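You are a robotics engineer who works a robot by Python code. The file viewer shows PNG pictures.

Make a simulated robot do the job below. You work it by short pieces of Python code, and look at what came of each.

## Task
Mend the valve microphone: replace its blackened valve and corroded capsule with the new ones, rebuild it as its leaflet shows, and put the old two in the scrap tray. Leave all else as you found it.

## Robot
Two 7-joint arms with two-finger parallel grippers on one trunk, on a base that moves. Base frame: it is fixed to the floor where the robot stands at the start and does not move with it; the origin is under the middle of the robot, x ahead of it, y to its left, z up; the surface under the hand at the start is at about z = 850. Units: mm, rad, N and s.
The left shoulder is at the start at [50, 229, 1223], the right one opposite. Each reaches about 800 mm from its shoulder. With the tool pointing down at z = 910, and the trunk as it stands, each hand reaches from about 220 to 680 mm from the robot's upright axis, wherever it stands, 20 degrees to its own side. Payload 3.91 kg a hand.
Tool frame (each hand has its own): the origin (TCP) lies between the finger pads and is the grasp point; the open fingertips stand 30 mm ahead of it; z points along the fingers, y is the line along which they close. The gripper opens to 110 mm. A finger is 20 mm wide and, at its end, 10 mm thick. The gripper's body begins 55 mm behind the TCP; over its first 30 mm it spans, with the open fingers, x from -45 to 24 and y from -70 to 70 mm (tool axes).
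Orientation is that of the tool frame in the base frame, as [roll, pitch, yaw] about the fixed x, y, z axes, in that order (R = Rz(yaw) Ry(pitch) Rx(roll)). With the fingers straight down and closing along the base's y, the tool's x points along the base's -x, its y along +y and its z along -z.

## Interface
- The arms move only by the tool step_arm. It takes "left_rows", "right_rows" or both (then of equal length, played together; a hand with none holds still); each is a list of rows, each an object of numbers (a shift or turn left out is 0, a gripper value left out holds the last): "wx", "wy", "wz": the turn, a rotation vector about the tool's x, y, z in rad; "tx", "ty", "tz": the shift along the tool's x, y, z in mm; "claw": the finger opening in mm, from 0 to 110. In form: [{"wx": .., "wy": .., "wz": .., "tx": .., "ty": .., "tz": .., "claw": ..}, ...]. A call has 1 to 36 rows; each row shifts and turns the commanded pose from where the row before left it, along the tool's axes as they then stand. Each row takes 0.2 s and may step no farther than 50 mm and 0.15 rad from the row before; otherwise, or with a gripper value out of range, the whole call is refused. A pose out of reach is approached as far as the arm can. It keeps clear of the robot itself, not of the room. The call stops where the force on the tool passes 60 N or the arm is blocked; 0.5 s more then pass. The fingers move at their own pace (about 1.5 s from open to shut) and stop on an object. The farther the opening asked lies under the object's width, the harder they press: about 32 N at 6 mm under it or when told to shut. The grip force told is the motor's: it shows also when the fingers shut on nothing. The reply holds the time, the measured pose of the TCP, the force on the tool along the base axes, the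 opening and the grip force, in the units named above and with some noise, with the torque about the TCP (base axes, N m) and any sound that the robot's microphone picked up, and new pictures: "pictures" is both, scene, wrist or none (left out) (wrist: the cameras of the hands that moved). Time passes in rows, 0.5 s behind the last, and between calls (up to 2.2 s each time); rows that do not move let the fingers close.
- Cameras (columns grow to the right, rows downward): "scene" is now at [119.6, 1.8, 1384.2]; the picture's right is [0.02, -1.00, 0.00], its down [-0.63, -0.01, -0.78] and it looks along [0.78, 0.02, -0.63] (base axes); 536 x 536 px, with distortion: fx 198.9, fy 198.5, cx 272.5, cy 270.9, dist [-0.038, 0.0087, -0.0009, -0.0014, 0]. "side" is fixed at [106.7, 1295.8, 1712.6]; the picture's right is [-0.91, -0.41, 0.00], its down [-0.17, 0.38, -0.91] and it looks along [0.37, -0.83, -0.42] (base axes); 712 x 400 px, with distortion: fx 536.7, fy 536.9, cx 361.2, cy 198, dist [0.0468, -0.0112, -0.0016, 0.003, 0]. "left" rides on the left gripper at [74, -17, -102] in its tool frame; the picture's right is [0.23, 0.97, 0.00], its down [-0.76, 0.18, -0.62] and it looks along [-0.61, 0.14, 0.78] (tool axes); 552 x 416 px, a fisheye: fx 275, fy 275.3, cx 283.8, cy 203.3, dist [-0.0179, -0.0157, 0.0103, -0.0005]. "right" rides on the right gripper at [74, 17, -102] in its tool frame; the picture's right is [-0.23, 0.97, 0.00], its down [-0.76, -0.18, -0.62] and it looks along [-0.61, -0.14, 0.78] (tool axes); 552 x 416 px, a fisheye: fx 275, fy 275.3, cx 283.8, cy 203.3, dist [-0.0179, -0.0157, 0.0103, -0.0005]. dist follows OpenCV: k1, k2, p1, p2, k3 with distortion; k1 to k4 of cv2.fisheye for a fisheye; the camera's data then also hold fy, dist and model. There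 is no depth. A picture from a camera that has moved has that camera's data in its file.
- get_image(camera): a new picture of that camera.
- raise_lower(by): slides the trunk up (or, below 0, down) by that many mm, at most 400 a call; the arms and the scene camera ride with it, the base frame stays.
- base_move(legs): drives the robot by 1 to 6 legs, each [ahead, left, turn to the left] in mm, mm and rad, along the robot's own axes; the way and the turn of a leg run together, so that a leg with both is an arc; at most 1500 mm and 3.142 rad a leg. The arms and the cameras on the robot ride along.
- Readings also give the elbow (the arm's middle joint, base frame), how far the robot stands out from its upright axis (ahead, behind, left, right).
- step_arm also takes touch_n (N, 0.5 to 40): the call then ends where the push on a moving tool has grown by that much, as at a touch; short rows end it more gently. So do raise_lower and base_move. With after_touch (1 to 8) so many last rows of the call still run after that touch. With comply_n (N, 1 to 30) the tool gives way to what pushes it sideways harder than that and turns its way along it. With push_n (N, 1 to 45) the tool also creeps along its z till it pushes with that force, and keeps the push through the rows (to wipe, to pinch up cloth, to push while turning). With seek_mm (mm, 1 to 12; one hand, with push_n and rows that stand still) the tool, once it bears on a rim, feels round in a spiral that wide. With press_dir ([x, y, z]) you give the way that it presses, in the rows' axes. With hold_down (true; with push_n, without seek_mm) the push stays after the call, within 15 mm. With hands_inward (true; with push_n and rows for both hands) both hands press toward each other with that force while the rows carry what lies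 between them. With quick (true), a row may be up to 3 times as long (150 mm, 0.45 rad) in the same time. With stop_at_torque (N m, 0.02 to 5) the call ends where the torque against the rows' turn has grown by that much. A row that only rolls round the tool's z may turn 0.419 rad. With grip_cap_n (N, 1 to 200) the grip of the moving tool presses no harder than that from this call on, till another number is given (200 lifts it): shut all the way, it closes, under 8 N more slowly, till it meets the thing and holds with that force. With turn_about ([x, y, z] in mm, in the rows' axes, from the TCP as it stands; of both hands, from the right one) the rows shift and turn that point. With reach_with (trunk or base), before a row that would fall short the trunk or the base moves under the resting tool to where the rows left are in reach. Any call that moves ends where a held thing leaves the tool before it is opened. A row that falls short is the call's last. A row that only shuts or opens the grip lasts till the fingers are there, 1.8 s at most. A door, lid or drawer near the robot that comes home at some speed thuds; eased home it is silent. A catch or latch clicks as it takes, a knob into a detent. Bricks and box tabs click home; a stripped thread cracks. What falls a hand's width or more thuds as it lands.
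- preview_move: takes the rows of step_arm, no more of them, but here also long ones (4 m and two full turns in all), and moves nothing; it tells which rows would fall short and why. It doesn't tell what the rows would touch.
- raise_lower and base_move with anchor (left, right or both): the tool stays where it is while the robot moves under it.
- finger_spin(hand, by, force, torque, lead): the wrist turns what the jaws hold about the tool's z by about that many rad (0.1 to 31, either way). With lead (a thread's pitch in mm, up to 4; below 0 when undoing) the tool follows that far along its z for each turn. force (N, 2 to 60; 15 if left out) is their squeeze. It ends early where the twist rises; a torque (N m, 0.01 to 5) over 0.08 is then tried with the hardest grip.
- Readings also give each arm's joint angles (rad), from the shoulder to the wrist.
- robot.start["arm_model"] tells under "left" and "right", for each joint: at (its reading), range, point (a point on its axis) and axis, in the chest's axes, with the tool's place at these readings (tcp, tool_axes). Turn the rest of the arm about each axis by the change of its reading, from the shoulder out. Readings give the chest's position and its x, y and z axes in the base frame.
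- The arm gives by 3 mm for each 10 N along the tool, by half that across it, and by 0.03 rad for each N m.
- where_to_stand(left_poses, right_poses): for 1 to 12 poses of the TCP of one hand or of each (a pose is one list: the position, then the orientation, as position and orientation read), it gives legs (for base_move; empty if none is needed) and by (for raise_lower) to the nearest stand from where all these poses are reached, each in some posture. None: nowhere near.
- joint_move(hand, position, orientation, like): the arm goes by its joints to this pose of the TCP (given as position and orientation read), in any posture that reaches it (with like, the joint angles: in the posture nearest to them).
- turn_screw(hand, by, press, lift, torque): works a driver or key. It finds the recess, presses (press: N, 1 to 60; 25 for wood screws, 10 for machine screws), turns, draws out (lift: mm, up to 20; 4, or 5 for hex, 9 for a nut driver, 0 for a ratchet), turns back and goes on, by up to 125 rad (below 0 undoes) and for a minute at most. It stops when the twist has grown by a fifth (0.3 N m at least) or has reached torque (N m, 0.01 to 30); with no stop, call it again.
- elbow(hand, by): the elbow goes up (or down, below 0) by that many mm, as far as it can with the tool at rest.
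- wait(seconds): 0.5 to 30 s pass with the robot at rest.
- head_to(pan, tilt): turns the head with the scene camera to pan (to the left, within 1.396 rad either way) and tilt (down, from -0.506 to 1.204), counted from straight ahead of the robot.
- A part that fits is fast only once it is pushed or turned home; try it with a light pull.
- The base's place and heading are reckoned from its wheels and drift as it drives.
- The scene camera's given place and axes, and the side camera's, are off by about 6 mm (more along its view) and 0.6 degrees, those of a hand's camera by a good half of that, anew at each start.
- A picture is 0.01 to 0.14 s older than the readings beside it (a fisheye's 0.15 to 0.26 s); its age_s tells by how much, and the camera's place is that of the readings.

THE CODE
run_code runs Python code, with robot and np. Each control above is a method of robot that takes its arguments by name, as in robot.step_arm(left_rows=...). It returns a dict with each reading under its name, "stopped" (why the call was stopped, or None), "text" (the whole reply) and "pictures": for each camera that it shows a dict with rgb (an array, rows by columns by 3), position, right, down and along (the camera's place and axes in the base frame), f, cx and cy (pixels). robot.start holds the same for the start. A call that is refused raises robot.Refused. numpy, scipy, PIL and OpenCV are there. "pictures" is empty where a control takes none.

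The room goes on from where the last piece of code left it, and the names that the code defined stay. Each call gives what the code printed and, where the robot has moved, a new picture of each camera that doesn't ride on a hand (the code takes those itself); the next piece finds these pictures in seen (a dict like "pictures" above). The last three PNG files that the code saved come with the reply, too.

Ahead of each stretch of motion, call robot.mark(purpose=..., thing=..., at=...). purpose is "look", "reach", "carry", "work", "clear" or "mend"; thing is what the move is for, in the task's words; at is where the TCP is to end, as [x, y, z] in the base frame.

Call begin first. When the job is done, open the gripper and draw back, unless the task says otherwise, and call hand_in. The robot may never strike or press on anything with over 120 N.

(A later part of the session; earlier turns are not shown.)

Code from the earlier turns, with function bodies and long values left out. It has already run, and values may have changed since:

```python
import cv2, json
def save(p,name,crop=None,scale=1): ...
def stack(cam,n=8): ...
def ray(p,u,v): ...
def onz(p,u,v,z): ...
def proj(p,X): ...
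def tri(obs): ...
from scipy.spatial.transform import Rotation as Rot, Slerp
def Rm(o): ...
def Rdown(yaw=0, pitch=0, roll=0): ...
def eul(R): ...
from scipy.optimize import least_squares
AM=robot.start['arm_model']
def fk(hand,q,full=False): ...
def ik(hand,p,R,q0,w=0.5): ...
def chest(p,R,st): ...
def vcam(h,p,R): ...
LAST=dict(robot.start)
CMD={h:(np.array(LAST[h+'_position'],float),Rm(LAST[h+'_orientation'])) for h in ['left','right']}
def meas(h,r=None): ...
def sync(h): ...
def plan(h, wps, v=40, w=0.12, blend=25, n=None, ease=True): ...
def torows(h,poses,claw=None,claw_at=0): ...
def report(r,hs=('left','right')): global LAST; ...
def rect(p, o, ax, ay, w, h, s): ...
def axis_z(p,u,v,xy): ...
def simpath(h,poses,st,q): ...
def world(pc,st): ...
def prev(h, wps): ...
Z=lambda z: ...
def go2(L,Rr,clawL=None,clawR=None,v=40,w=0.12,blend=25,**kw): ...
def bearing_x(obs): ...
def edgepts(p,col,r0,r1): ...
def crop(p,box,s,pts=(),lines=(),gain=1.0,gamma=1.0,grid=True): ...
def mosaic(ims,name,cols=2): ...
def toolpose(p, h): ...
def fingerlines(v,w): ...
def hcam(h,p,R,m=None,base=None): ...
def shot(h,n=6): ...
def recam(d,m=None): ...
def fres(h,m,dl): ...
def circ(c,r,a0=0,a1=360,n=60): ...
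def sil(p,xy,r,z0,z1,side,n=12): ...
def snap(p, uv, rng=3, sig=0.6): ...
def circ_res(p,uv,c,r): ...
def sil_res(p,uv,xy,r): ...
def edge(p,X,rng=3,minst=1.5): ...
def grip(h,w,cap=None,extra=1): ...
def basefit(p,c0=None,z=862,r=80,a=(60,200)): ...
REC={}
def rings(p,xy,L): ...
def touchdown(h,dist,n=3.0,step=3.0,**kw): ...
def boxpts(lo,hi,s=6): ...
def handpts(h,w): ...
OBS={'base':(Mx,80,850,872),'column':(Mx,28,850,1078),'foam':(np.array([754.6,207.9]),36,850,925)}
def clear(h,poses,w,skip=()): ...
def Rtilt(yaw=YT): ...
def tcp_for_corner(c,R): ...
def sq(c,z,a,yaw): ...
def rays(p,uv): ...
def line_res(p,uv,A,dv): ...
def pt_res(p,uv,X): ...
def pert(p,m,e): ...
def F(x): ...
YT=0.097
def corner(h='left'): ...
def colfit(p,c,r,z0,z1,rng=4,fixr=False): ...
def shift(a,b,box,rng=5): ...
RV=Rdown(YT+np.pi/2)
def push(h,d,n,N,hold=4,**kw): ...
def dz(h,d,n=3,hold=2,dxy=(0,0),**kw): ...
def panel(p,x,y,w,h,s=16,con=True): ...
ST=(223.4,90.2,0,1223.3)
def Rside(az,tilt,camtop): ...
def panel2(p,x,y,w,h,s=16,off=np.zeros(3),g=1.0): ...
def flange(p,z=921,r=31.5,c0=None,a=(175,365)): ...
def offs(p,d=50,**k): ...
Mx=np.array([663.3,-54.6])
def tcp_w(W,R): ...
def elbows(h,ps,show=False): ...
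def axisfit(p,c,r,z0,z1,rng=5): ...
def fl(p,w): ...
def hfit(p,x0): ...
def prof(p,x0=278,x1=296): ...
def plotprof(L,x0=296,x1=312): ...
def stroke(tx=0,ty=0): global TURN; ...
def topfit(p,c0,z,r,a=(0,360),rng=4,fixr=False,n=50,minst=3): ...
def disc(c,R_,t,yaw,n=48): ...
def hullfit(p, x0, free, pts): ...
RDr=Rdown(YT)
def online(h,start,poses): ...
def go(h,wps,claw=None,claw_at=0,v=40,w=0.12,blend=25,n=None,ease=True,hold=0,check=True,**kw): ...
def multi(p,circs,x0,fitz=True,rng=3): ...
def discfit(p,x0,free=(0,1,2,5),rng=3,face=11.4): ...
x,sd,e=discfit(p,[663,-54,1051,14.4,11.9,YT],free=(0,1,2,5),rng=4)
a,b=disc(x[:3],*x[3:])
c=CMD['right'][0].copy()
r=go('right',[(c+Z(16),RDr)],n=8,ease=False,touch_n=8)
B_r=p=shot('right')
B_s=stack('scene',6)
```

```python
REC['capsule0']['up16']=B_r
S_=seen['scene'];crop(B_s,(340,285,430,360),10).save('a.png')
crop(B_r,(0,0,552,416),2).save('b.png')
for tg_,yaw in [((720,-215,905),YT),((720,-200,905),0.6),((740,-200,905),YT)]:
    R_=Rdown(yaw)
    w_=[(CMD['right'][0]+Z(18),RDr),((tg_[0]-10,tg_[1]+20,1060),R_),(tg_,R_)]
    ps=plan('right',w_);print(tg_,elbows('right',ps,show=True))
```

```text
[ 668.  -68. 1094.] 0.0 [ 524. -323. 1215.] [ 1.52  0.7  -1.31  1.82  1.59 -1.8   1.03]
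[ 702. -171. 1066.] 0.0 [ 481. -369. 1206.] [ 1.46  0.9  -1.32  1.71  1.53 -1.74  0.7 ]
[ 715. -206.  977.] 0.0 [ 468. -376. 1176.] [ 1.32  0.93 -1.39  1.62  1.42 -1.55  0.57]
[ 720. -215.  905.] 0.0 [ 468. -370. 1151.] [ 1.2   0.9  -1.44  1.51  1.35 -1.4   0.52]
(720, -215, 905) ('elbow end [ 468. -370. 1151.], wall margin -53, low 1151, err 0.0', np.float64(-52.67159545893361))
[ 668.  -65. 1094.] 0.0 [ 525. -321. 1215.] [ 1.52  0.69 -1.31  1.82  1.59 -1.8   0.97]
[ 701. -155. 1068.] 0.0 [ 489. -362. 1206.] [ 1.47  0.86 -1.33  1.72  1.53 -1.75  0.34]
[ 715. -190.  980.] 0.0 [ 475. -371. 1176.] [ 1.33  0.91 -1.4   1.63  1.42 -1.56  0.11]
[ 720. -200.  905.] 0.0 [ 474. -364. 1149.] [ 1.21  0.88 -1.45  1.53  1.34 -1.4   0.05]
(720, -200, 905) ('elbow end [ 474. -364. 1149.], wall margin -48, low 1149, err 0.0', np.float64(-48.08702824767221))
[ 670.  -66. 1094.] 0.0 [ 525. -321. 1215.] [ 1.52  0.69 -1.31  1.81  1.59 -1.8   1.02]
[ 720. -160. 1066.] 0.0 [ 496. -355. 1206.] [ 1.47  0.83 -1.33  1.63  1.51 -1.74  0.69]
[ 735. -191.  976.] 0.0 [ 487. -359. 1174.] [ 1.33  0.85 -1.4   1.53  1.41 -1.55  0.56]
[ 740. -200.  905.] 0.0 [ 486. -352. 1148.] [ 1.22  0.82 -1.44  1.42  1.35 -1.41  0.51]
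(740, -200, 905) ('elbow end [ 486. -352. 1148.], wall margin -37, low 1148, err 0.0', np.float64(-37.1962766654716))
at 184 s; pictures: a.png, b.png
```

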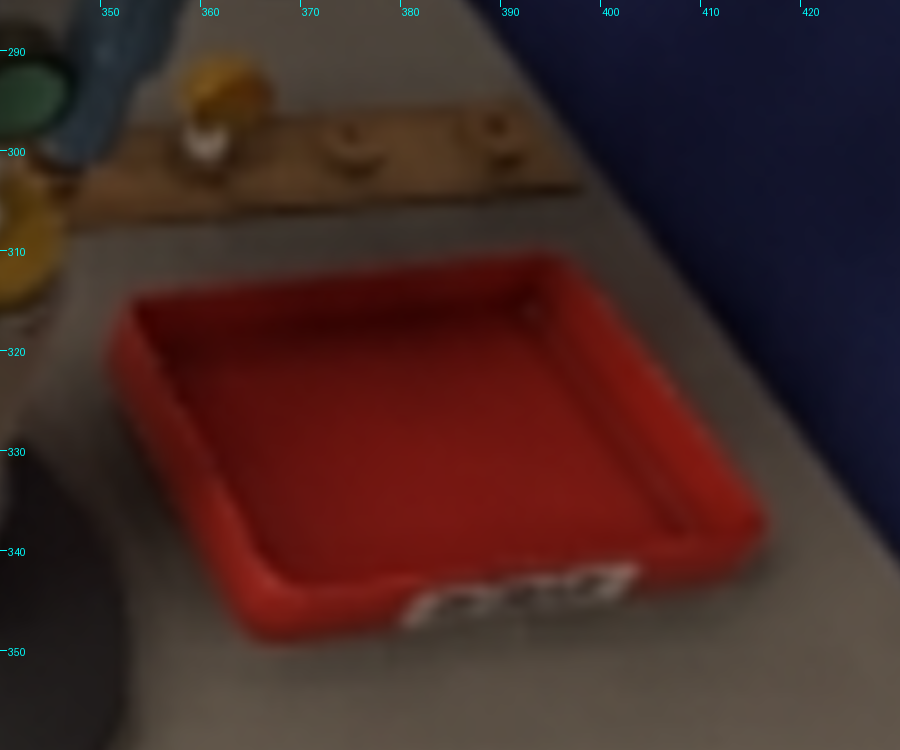

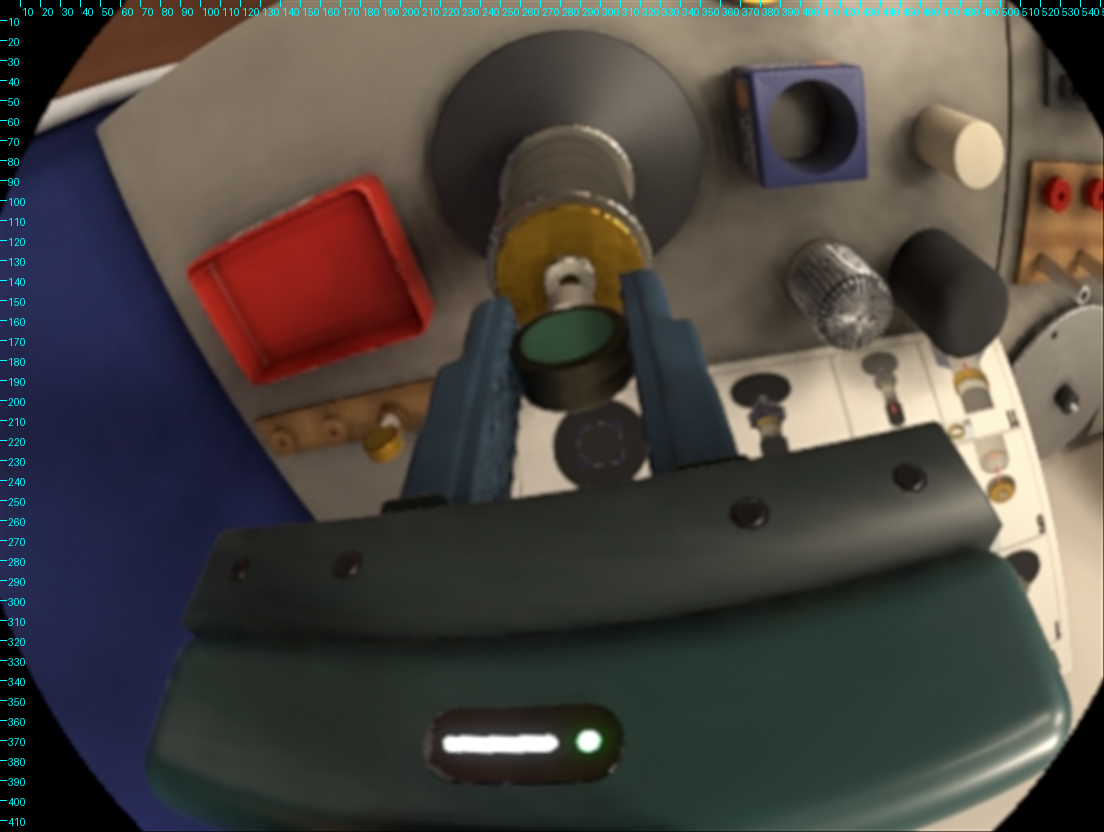

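```python
print(np.array(AM['right']['range']).round(2).T);print(LAST['right_joint angles'])
print([l for l in LAST['text'].split('\n') if l.startswith(('chest','trunk'))])
def manifold(h,p,R,q0,step=.06,n=40):
    pc,Rc=chest(np.array(p,float),R,ST);q,e=ik(h,pc,Rc,q0,w=.2);out=[(q,e)]
    def J(q):
        a,B=fk(h,q);M=[]
        for i in range(7):
            d=q.copy();d[i]+=1e-5;a2,B2=fk(h,d);M.append(np.r_[a2-a,200*Rot.from_matrix(B2@B.T).as_rotvec()]/1e-5)
        return np.array(M).T
    rg=np.array(AM[h]['range'])
    for sg in (1,-1):
        qq=q.copy();last=None
        for k in range(n):
            nv=np.linalg.svd(J(qq))[2][-1]
            if last is None: nv=nv*np.sign(nv[2])*sg
            elif nv@last<0: nv=-nv
            last=nv;q2=qq+step*nv
            if (q2<rg[:,0]+.03).any() or (q2>rg[:,1]-.03).any(): break
            qq,e=ik(h,pc,Rc,q2,w=.2)
            out.append((qq,e)) if sg>0 else out.insert(0,(qq,e))
    return [(world(fk(h,q,True)[2][3],ST),q,e) for q,e in out]
q0=np.array(LAST['right_joint angles'])
for nm,p_,R_ in [('here',(663,-53,1095),RDr),('tray',(725,-215,905),RDr),('spare',(835,-222,925),RDr),('valve',(663,-54,985),Rdown(YT+np.pi/2))]:
    print(nm)
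    m=manifold('right',p_,R_,q0)
    for el,q,e in m[::4]+[m[-1]]: print('  ',el.round(),q,round(e,1))
```

```text
[[-1.15 -0.4  -2.57  0.03 -2.86 -2.01 -3.  ]
 [ 2.97  2.57  2.57  2.51  2.86  2.01  3.  ]]
[1.492, 0.67, -1.326, 1.847, 1.564, -1.77, 1.07]
['trunk travel left (down, up): [-446.0, 57.0]', 'chest position: [223.8, 89.6, 1224.4]', 'chest axes: [[1.0, -0.0003, 0.0], [0.0003, 1.0, 0.0], [0.0, 0.0, 1.0]]']
here
   [ 478. -235. 1437.] [ 2.43  0.35 -2.52  1.83  2.36 -0.99  0.73] 0.0
   [ 486. -258. 1416.] [ 2.36  0.44 -2.4   1.83  2.23 -1.08  0.82] 0.0
   [ 494. -278. 1392.] [ 2.27  0.51 -2.27  1.83  2.11 -1.17  0.89] 0.0
   [ 502. -294. 1365.] [ 2.17  0.58 -2.13  1.83  2.01 -1.27  0.95] 0.0
   [ 509. -306. 1338.] [ 2.05  0.63 -1.98  1.83  1.92 -1.37  0.99] 0.0
   [ 515. -314. 1309.] [ 1.93  0.66 -1.83  1.83  1.84 -1.47  1.02] 0.0
   [ 521. -318. 1281.] [ 1.81  0.68 -1.67  1.83  1.76 -1.57  1.05] 0.0
   [ 525. -318. 1252.] [ 1.68  0.68 -1.51  1.83  1.69 -1.67  1.06] 0.0
   [ 529. -315. 1223.] [ 1.55  0.67 -1.35  1.83  1.61 -1.78  1.07] 0.0
   [ 532. -308. 1194.] [ 1.43  0.64 -1.19  1.83  1.53 -1.88  1.07] 0.0
   [ 534. -300. 1172.] [ 1.34  0.6  -1.08  1.83  1.47 -1.96  1.06] 0.0
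tray
   [ 516. -323. 1283.] [ 1.88  0.67 -2.52  1.49  1.96 -0.87  0.46] 0.0
   [ 508. -338. 1263.] [ 1.8   0.74 -2.37  1.49  1.83 -0.96  0.5 ] 0.0
   [ 500. -350. 1242.] [ 1.71  0.8  -2.21  1.49  1.73 -1.05  0.52] 0.0
   [ 493. -359. 1221.] [ 1.6   0.84 -2.04  1.49  1.63 -1.13  0.53] 0.0
   [ 486. -364. 1200.] [ 1.49  0.87 -1.86  1.49  1.55 -1.21  0.53] 0.0
   [ 480. -367. 1180.] [ 1.37  0.89 -1.69  1.49  1.46 -1.29  0.53] 0.0
   [ 474. -367. 1159.] [ 1.25  0.89 -1.51  1.49  1.39 -1.37  0.51] 0.0
   [ 468. -365. 1138.] [ 1.14  0.88 -1.34  1.49  1.31 -1.44  0.5 ] 0.0
   [ 463. -361. 1117.] [ 1.02  0.85 -1.16  1.49  1.22 -1.52  0.47] 0.0
   [ 458. -353. 1095.] [ 0.91  0.82 -0.99  1.49  1.13 -1.6   0.44] 0.0
   [ 453. -342. 1073.] [ 0.82  0.76 -0.82  1.49  1.04 -1.68  0.4 ] 0.0
   [ 450. -328. 1051.] [ 0.73  0.69 -0.67  1.49  0.93 -1.76  0.35] 0.0
   [ 447. -309. 1030.] [ 0.67  0.61 -0.52  1.49  0.81 -1.83  0.28] 0.0
   [ 445. -288. 1012.] [ 0.61  0.53 -0.38  1.49  0.68 -1.9   0.2 ] 0.0
   [ 445. -264.  997.] [ 0.58  0.43 -0.25  1.49  0.54 -1.96  0.11] 0.0
   [ 445. -257.  993.] [ 0.57  0.41 -0.22  1.49  0.5  -1.97  0.09] 0.0
spare
   [ 565. -244. 1245.] [ 1.7   0.38 -2.53  0.79  2.38 -1.08  0.04] 0.0
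   [ 561. -255. 1235.] [ 1.66  0.43 -2.37  0.79  2.22 -1.12  0.08] 0.0
   [ 558. -264. 1223.] [ 1.61  0.47 -2.21  0.79  2.06 -1.17  0.12] 0.0
   [ 554. -271. 1210.] [ 1.56  0.5  -2.04  0.79  1.91 -1.23  0.14] 0.0
   [ 551. -276. 1196.] [ 1.5   0.52 -1.88  0.79  1.77 -1.28  0.16] 0.0
   [ 547. -279. 1182.] [ 1.43  0.53 -1.7   0.79  1.63 -1.34  0.17] 0.0
   [ 545. -280. 1167.] [ 1.36  0.53 -1.53  0.79  1.49 -1.4   0.17] 0.0
   [ 542. -278. 1152.] [ 1.3   0.53 -1.35  0.79  1.35 -1.46  0.16] 0.0
   [ 540. -274. 1138.] [ 1.23  0.51 -1.18  0.79  1.21 -1.52  0.14] 0.0
   [ 538. -268. 1124.] [ 1.17  0.48 -1.01  0.79  1.07 -1.57  0.11] 0.0
   [ 537. -259. 1111.] [ 1.12  0.45 -0.84  0.79  0.92 -1.62  0.08] 0.0
   [ 536. -249. 1099.] [ 1.08  0.4  -0.67  0.79  0.77 -1.67  0.04] 0.0
   [ 536. -237. 1089.] [ 1.04  0.35 -0.51  0.79  0.62 -1.71 -0.01] 0.0
   [ 536. -223. 1081.] [ 1.01  0.3  -0.35  0.79  0.46 -1.74 -0.06] 0.0
   [ 537. -208. 1075.] [ 0.99  0.24 -0.2   0.79  0.3  -1.77 -0.12] 0.0
   [ 539. -192. 1071.] [ 0.99  0.18 -0.05  0.79  0.14 -1.78 -0.19] 0.0
   [ 541. -176. 1070.] [ 0.99  0.11  0.1   0.79 -0.02 -1.79 -0.25] 0.0
   [ 542. -168. 1071.] [ 0.99  0.08  0.18  0.79 -0.11 -1.78 -0.29] 0.0
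valve
   [ 528. -237. 1372.] [ 2.15  0.36 -2.51  1.84  2.06 -0.83 -0.65] 0.0
   [ 530. -260. 1349.] [ 2.08  0.45 -2.4   1.84  1.94 -0.93 -0.59] 0.0
   [ 531. -281. 1323.] [ 1.98  0.52 -2.26  1.84  1.83 -1.04 -0.55] 0.0
   [ 531. -296. 1295.] [ 1.88  0.59 -2.12  1.84  1.74 -1.15 -0.52] 0.0
   [ 530. -308. 1266.] [ 1.76  0.64 -1.97  1.84  1.65 -1.26 -0.51] 0.0
   [ 528. -316. 1237.] [ 1.64  0.67 -1.81  1.84  1.57 -1.36 -0.5 ] 0.0
   [ 526. -319. 1208.] [ 1.52  0.68 -1.66  1.84  1.5  -1.47 -0.51] 0.0
   [ 522. -320. 1179.] [ 1.39  0.69 -1.5   1.84  1.42 -1.57 -0.52] 0.0
   [ 518. -316. 1150.] [ 1.26  0.67 -1.34  1.84  1.35 -1.67 -0.54] 0.0
   [ 513. -309. 1121.] [ 1.14  0.64 -1.18  1.84  1.27 -1.77 -0.57] 0.0
   [ 507. -298. 1093.] [ 1.02  0.59 -1.03  1.84  1.18 -1.87 -0.6 ] 0.0
   [ 500. -282. 1066.] [ 0.92  0.53 -0.89  1.84  1.08 -1.97 -0.65] 0.0
   [ 500. -282. 1066.] [ 0.92  0.53 -0.89  1.84  1.08 -1.97 -0.65] 0.0
at 184 s; pictures: none, as the robot has not moved
```

```python
for z in (875,885):
    print([onz(B_r,u,v,z).round() for u,v in [(96,137),(186,89),(215,160),(127,190)]])
    print([onz(B_s,u,v,z).round() for u,v in [(416,337),(365,346),(352,314.5),(396,310.5)]])
def worst(p,R):
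    m=manifold('right',p,R,q0,step=.12,n=10);E=np.array([a for a,_,_ in m]);i=E[:,1].argmin();return E[i].round()
for tg_,R_ in [((745,-200,900),Rdown(YT,-0.35)),((735,-200,900),Rdown(YT,-0.5)),((720,-230,900),Rdown(0.5,-0.6)),((740,-205,900),Rdown(0.4,-0.4))]:
    print(tg_,worst(tg_,R_))
    w_=[(CMD['right'][0]+Z(14),RDr),((745,-110,1085),Rdown(YT,-0.1)),((tg_[0]+10,tg_[1],1000),R_),(tg_,R_)]
    ps=plan('right',w_);print(elbows('right',ps),clear('right',ps,30,skip=('tray','caps')))
    print(robot.preview_move(right_rows=torows('right',ps))['text'])
```

```text
[array([ 678., -327.,  875.]), array([ 649., -168.,  875.]), array([ 750., -156.,  875.]), array([ 775., -314.,  875.])]
[array([ 674., -325.,  875.]), array([ 644., -163.,  875.]), array([ 756., -158.,  875.]), array([ 774., -311.,  875.])]
[array([ 675., -318.,  885.]), array([ 647., -164.,  885.]), array([ 744., -152.,  885.]), array([ 769., -306.,  885.])]
[array([ 667., -317.,  885.]), array([ 638., -158.,  885.]), array([ 748., -153.,  885.]), array([ 765., -303.,  885.])]
(745, -200, 900) [ 535. -291. 1152.]
('elbow end [ 533. -290. 1143.], wall margin 9, low 1143, err 0.0', np.float64(8.927740286364326)) {('body', 'valveN'): 18.6, ('body', 'capsN'): 23.7, ('fing', 'table'): 18.4}
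every row is in reach
(735, -200, 900) [ 546. -267. 1146.]
('elbow end [ 544. -267. 1141.], wall margin 9, low 1141, err 0.0', np.float64(8.930006814341766)) {('body', 'valveN'): 18.6, ('body', 'capsN'): 19.5, ('fing', 'table'): 18.9}
every row is in reach
(720, -230, 900) [ 540. -273. 1137.]
('elbow end [ 547. -271. 1160.], wall margin 9, low 1160, err 0.0', np.float64(8.930410975403504)) {('body', 'capsN'): 19.9, ('fing', 'table'): 19.6}
every row is in reach
(740, -205, 900) [ 537. -284. 1147.]
('elbow end [ 537. -284. 1146.], wall margin 9, low 1146, err 0.0', np.float64(8.931522632770964)) {('body', 'valveN'): 25.0, ('body', 'capsN'): 18.2, ('fing', 'table'): 18.5}
every row is in reach
at 184 s; pictures: scene, side
```

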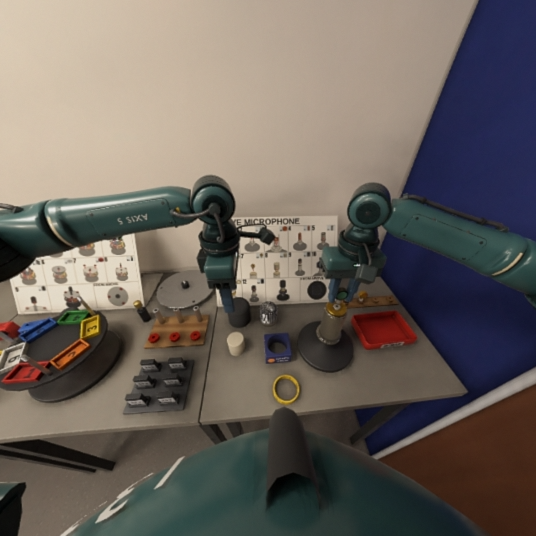

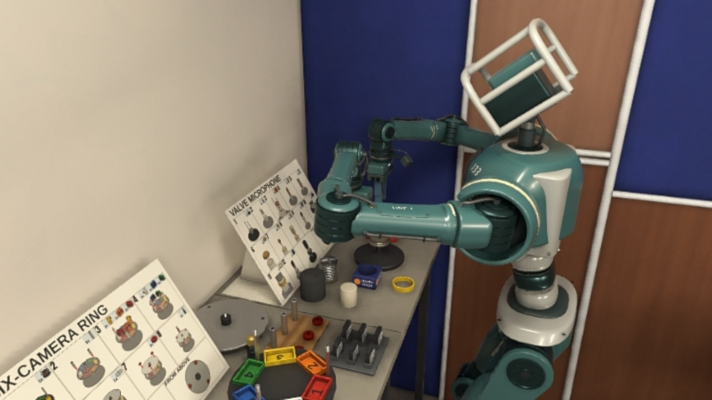

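```python
RS=Rdown(0.2,-0.5);tg_=np.array([728,-262,908.])
wR=[(CMD['right'][0]+Z(14),RDr),((745,-110,1085),Rdown(YT,-0.15)),((740,-250,990),RS),(tg_,RS)]
ps=plan('right',wR,v=[15,40,40,25]);print(len(ps),elbows('right',ps),worst(tg_,RS),clear('right',ps,30,skip=('tray','caps')))
wL=[((650,190,1092),RV),((655,60,1090),RV)]
a=plan('left',wL,n=len(ps))
rows=dict(left_rows=torows('left',a,62),right_rows=torows('right',ps))
t=robot.preview_move(**rows)['text'];print(t)
assert 'every row' in t
robot.mark(purpose='carry',thing='corroded capsule',at=[728,-262,897])
r=robot.step_arm(**rows);CMD['left']=a[-1];CMD['right']=ps[-1];report(r)
B_r=shot('right');B_s=stack('scene',6)
crop(B_r,(100,0,460,300),3).save('a.png');crop(B_s,(340,275,430,360),10).save('b.png')
```

```text
14 ('elbow end [ 531. -296. 1149.], wall margin 9, low 1149, err 0.0', np.float64(8.567546895508372)) [ 533. -296. 1156.] {}
every row is in reach
left p [ 655.6   59.4 1089. ] err [ 0.6 -0.6 -1. ] rot [-3. -1.  2.] F [-0.8, 0.4, 0.8] T [-0.02, -0.03, 0.02] w 62.0 g 0.2 elb [582.7, 350.4, 1263.2]
right p [ 727.8 -263.7  906. ] err [-0.2 -1.7 -2. ] rot [ 2. -1.  4.] F [0.2, -0.6, -0.2] T [0.0, 0.01, 0.01] w 28.8 g 19.8 elb [535.1, -291.4, 1157.3]
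  >> left joints allow a turn about the tool's z of: [2.793, -3.142] | right joints allow a turn about the tool's z of: [2.967, -2.967]
at 187 s; pictures: scene, side, a.png, b.png
```

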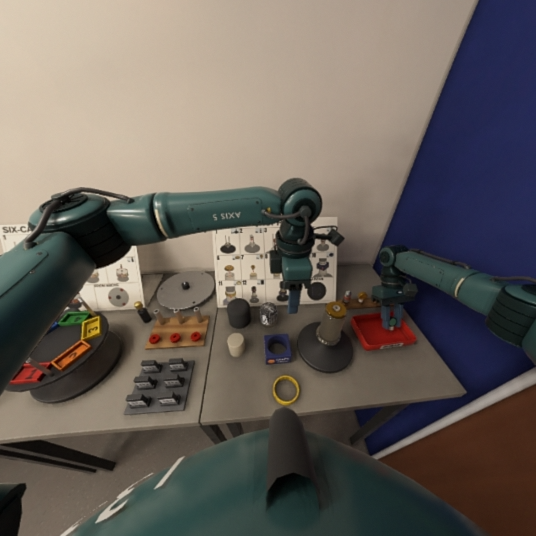

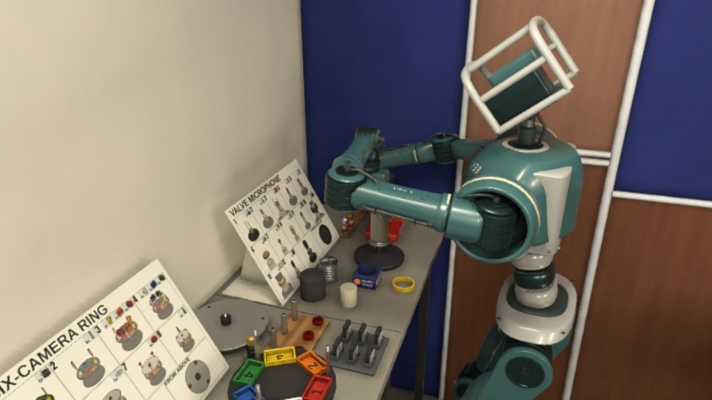

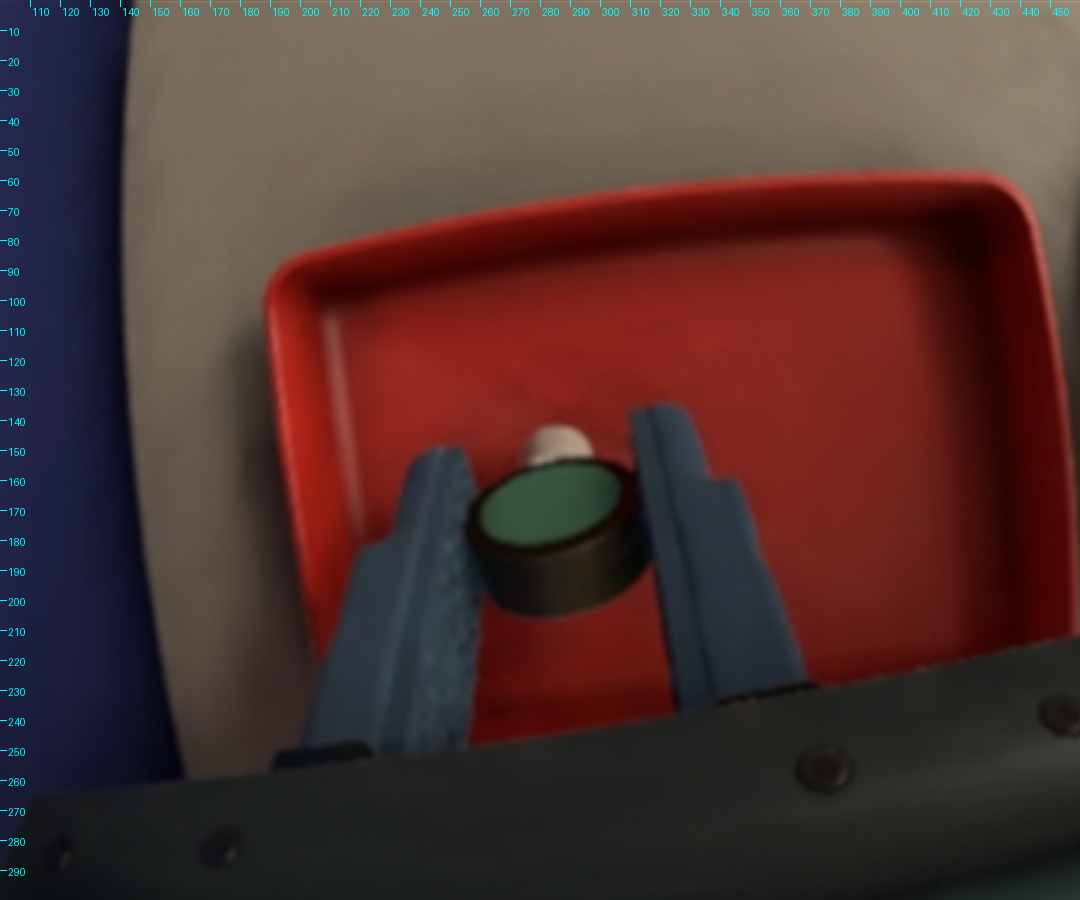

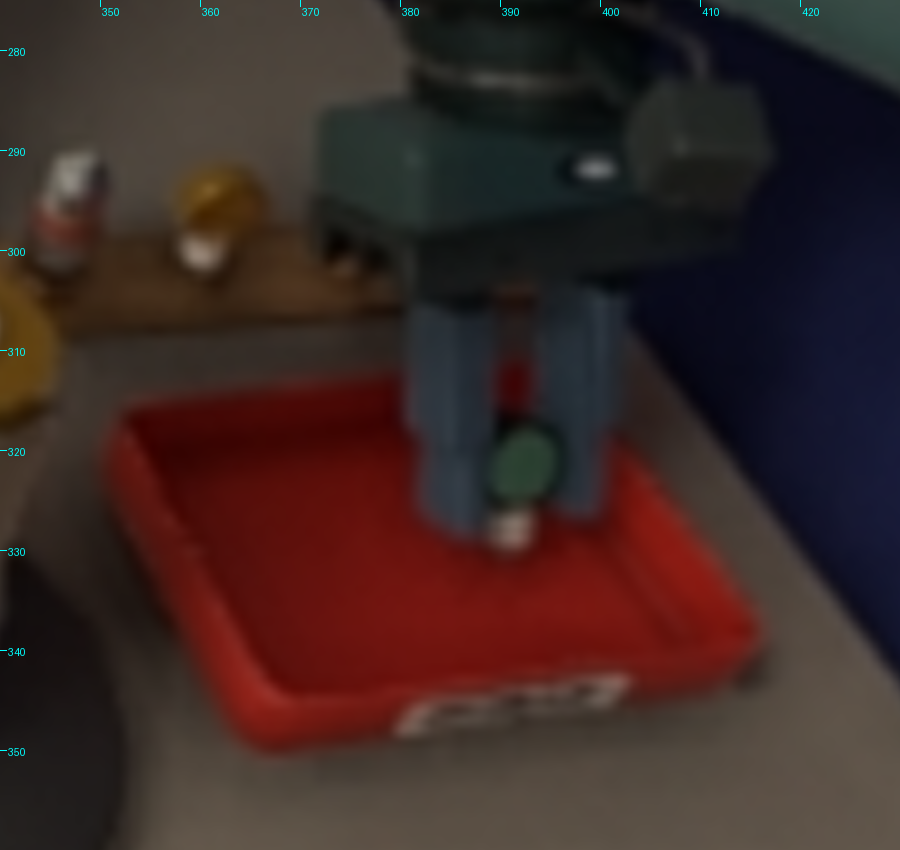

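```python
REC['capsule0']['held']=B_r
r=touchdown('right',22,n=2.0,step=3)
B_r=shot('right');crop(B_r,(200,100,360,240),5).save('a.png')
```

```text
STOPPED: stopped in row 6 (right hand): the force on the tool changed by as much as was asked; the commanded pose now lies on the row's line, as far along as the tool got
right p [ 728.7 -261.1  895.6] err [0.7 0.9 0. ] rot [-0. -1.  5.] F [-0.2, -0.9, -0.3] T [0.0, 0.03, -0.03] w 28.8 g 19.3 elb [533.8, -290.4, 1151.3]
  >> right joints allow a turn about the tool's z of: [2.967, -2.967] | stopped in row 6 (right hand): the force on the tool changed by as much as was asked; the commanded pose now lies on the row's line, as far along as the tool got
at 189 s; pictures: scene, side, a.png
```

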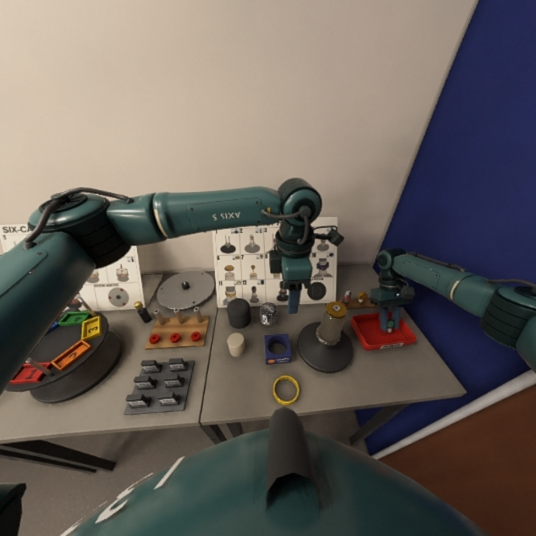

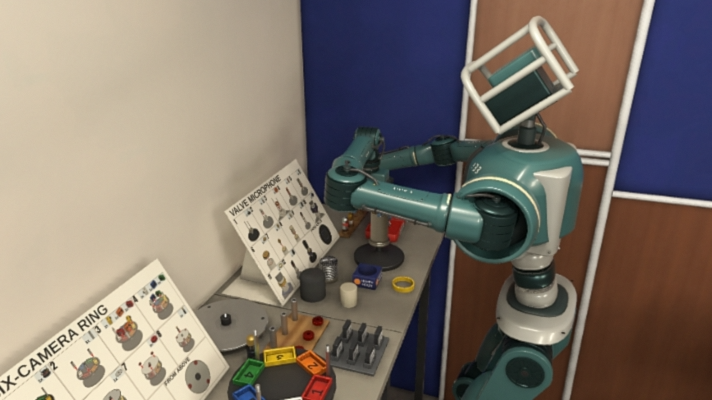

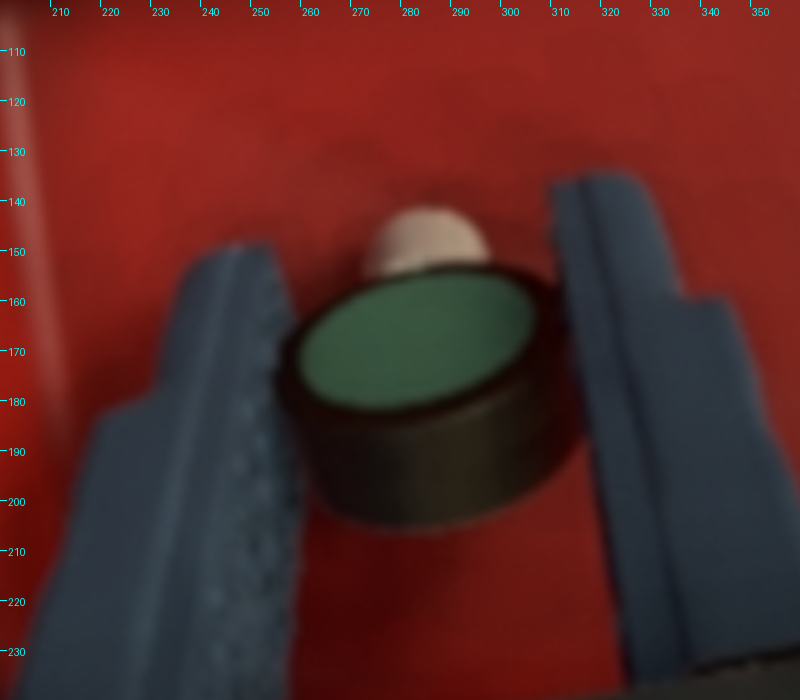

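```python
robot.mark(purpose='clear',thing='corroded capsule',at=[790,-214,1000])
grip('right',44,extra=0)
wR=[((738,-262,940),RS),((790,-214,1005),RDr)]
ps=plan('right',wR);print(elbows('right',ps),clear('right',ps,44,skip=('tray','caps')))
del OBS['caps']
robot.mark(purpose='reach',thing='deck',at=[663.3,-54.6,1062])
r=go2([((662,-30,1085),RV),((663.3,-54.6,1062),RV)],wR,v=30)
B_r=shot('right');B_l=shot('left');B_s=stack('scene',6)
SP1=B_r
mosaic([crop(B_r,(150,0,420,270),3),crop(B_l,(150,0,420,270),3)],'a.png');crop(B_s,(340,275,430,360),8).save('b.png')
```

```text
right p [ 728.6 -261.1  895.6] err [0.6 0.9 0. ] rot [-0. -1.  5.] F [0.2, -0.2, -0.2] T [0.0, 0.04, -0.01] w 43.8 g 0.0 elb [534.2, -290.2, 1153.3]
  >> right joints allow a turn about the tool's z of: [2.967, -2.967]
('elbow end [ 514. -334. 1198.], wall margin -11, low 1154, err 0.0', np.float64(-10.531922696680908)) {('fing', 'table'): 25.0}
left p [ 663.1  -56.2 1060.5] err [-0.2 -1.6 -1.5] rot [-3. -1.  2.] F [-0.3, 0.7, 0.3] T [-0.05, 0.0, -0.01] w 62.0 g 0.0 elb [573.1, 234.3, 1247.0]
right p [ 789.7 -214.3 1004.6] err [-0.3 -0.3 -0.4] rot [ 4. -2.  4.] F [-0.6, 0.2, -0.6] T [0.0, -0.02, -0.01] w 43.8 g 0.1 elb [514.3, -335.8, 1203.0]
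  >> left joints allow a turn about the tool's z of: [2.793, -3.142] | right joints allow a turn about the tool's z of: [2.618, -3.316]
at 192 s; pictures: scene, side, a.png, b.png
```

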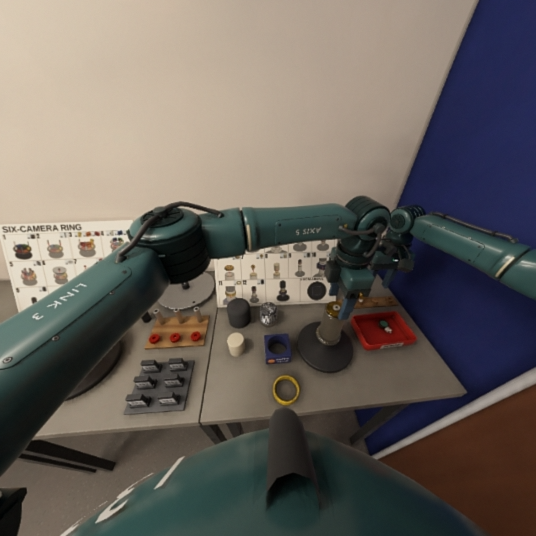

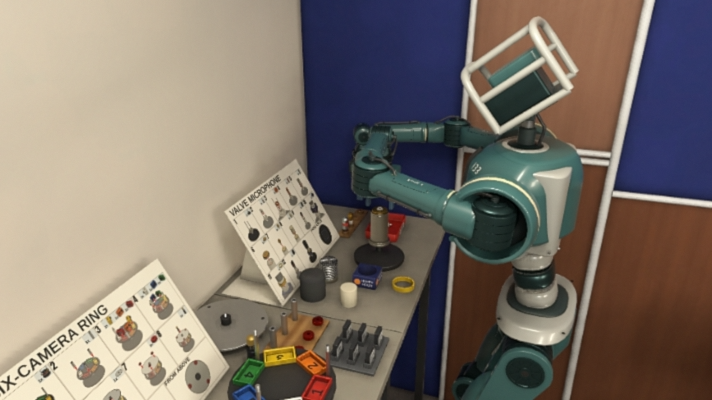

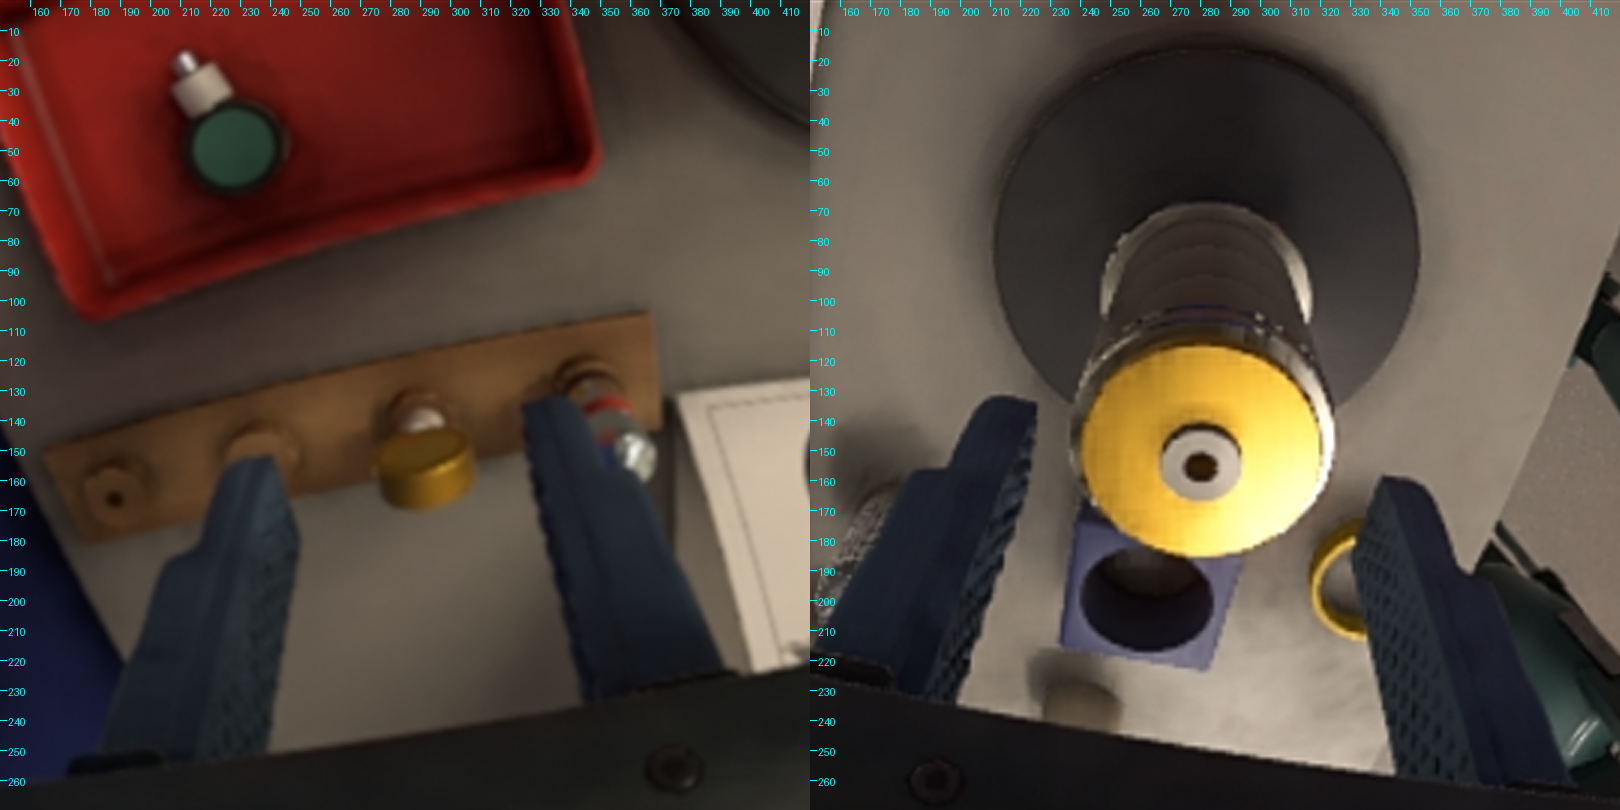

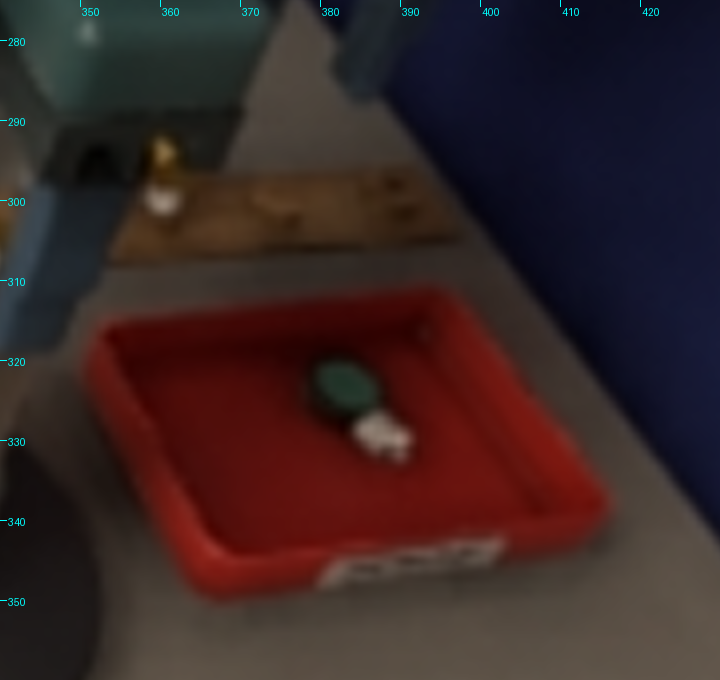

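```python
print([l for l in LAST['text'].split('\n') if l.startswith(('robot x','stands out','chest p'))])
D_=stack('side',6);crop(D_,(380,90,540,230),6,gamma=.7).save('a.png')
crop(B_s,(380,100,536,420),3,gamma=.6).save('b.png')
crop(B_r,(0,0,552,416),2,gamma=.7).save('c.png')
```

```text
['robot x, y, heading: [223.4, 87.2, 0.001]', 'stands out: [613.0, 295.0, 295.0, 486.0]', 'chest position: [223.6, 89.3, 1226.8]']
at 192 s; pictures: a.png, b.png, c.png
```

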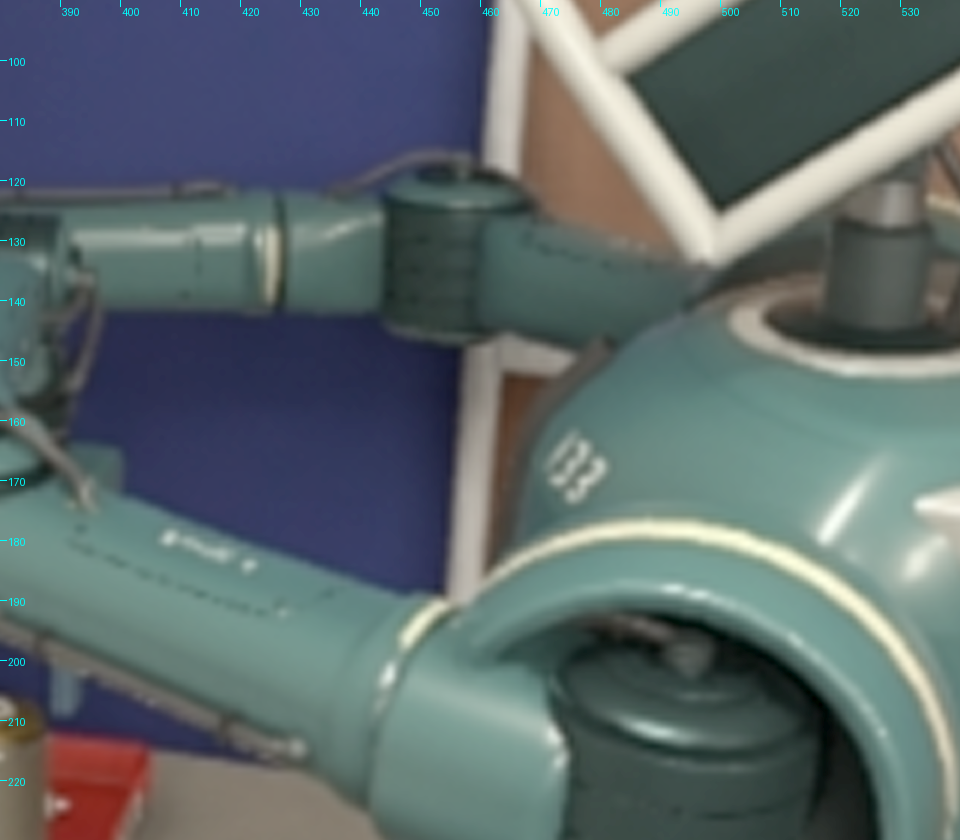

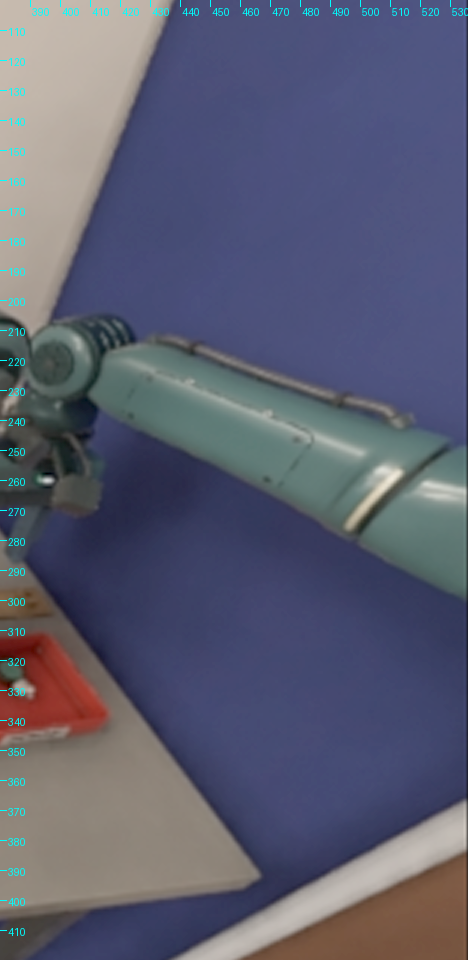

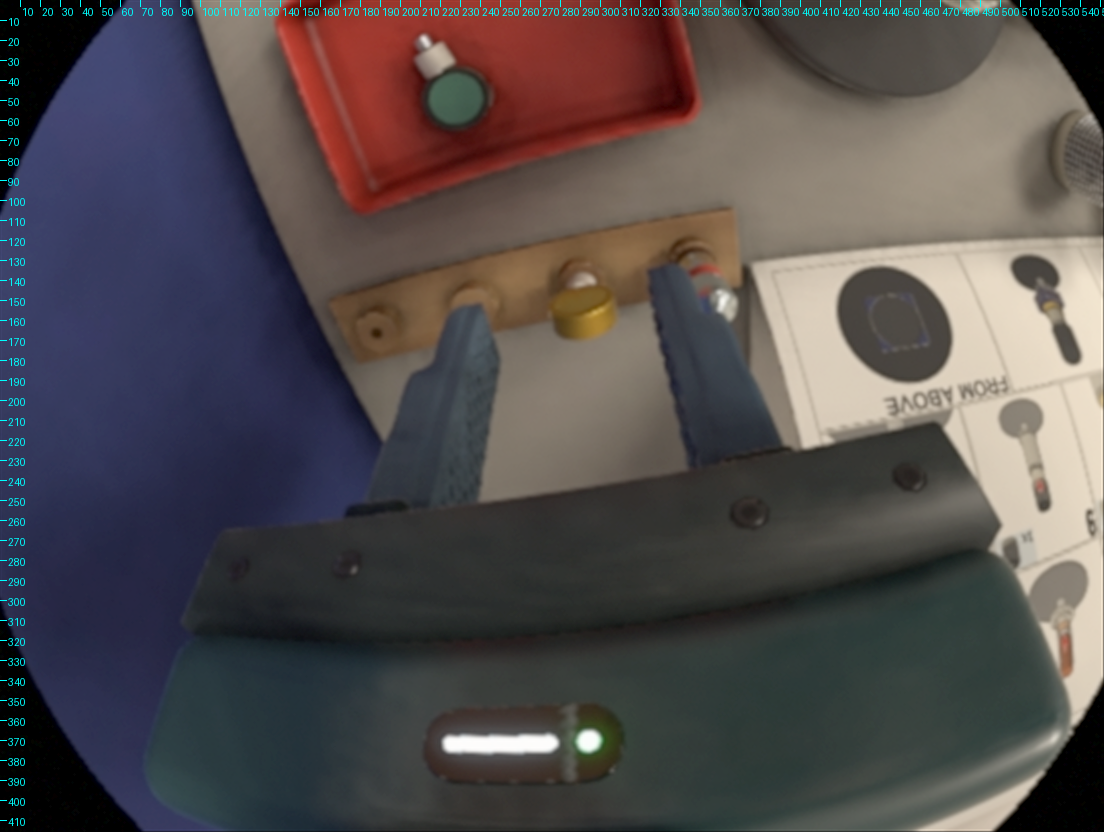

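```python
p=B_l;REC['deck']=dict(above=B_l)
xb,sd,e=topfit(p,Mx,1022,23.2,rng=3);print('boss',xb,sd)
for z in (1024,1025,1026,1027):
    xs,sd,e2=topfit(p,xb,z,7.7,rng=2);xh,sd2,e3=topfit(p,xs,z,3.2,rng=1.5);print(z,'sock',xs,sd,'hole',xh,sd2)
print('flange',flange(p),'offs',offs(p),'base',topfit(p,Mx,862,80,a=(170,370))[:2],p['tcp'])
c=xb[:2]
crop(p,(220,55,340,195),7,pts=e,lines=[proj(p,circ((*c,z),r_)) for z,r_ in [(1022,xb[2]),(1017.4,27),(1011.4,27),(1025,7.7),(921,31.5)]],gamma=.8).save('a.png')
```

```text
boss [663.22 -56.69  23.58] 0.41
1024 sock [663.27 -55.81   7.77] 0.26 hole [663.31 -55.64   3.22] 0.05
1025 sock [663.43 -56.34   7.72] 0.25 hole [663.47 -56.16   3.19] 0.05
1026 sock [663.59 -56.86   7.66] 0.25 hole [663.64 -56.69   3.17] 0.05
1027 sock [663.76 -57.39   7.61] 0.25 hole [663.8  -57.22   3.15] 0.05
flange (array([663.47, -57.31]), 0.44) offs [-0.33  0.96] base (array([664.38, -58.37,  80.5 ]), 1.17) [ 663.1  -56.2 1060.5]
at 192 s; pictures: a.png
```

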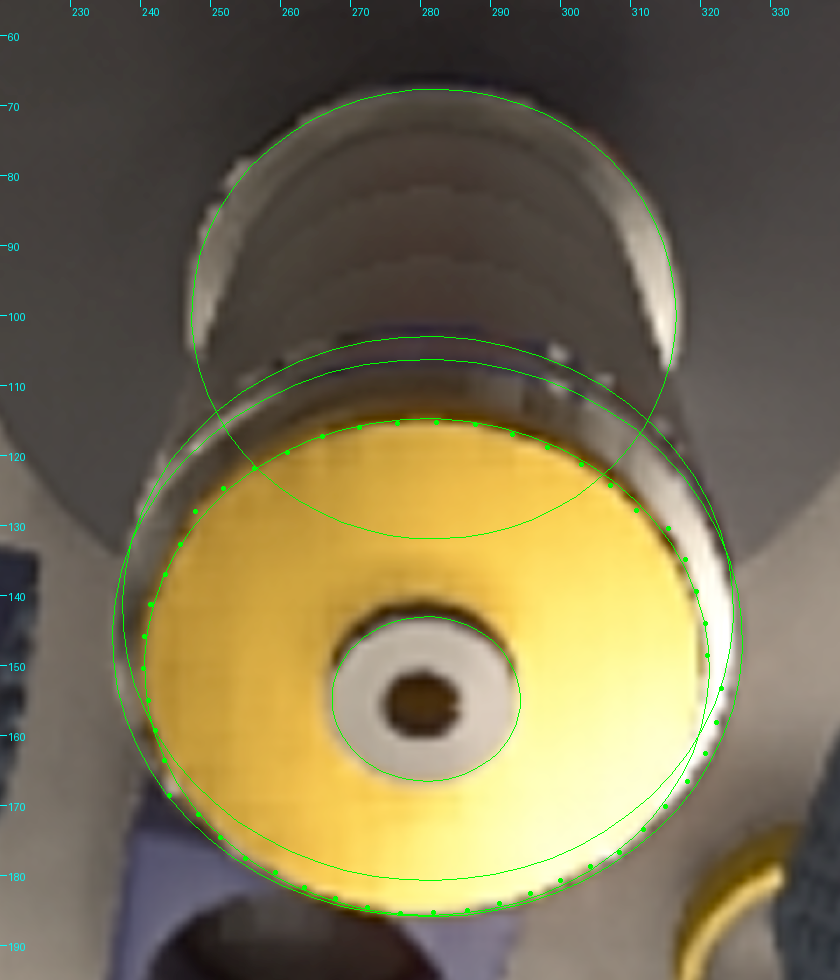

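```python
robot.mark(purpose='reach',thing='deck',at=[663.4,-55,1043])
go('left',[((663.5,-55.0,1044),RV)],v=8,hold=1)
REC['deck']['open']=shot('left')
grip('left',0,cap=40)
p=shot('left');REC['deck'].update(mic=meas('left'),img=p,w=LAST['left_gripper_width'],cmd=CMD['left'])
xs,sd,e2=topfit(p,Mx,1025,7.7,rng=4);print('sock',xs,sd,p['R'].T@(np.r_[xs[:2],1025]-p['tcp']),'offs',offs(p))
B_s=stack('scene',6);B_d=stack('side',6)
crop(p,(200,60,360,230),6,lines=[proj(p,circ((*xs[:2],z),r_)) for z,r_ in [(1017.4,27),(1011.4,27)]]).save('a.png')
mosaic([crop(B_s,(305,275,365,335),12),crop(B_d,(350,180,410,240),12)],'b.png')
```

```text
left p [ 663.1  -54.1 1044.5] err [-0.4  0.9  0.5] rot [-3. -1.  2.] F [-1.0, 0.7, 0.1] T [0.0, 0.0, 0.01] w 62.0 g 0.0 elb [570.8, 234.3, 1236.5]
  >> left joints allow a turn about the tool's z of: [2.793, -3.142]
left p [ 662.8  -54.1 1044.2] err [-0.7  0.9  0.2] rot [-2.  1.  2.] F [-3.4, 0.2, -0.3] T [0.01, -0.05, -0.01] w 52.8 g 31.6 elb [570.8, 234.3, 1236.5]
  >> left joints allow a turn about the tool's z of: [2.793, -3.142]
sock [663.16 -54.42   7.77] 0.38 [ 0.32 -0.35 19.2 ] offs [-0.2   1.43]
at 194 s; pictures: scene, side, a.png, b.png
```

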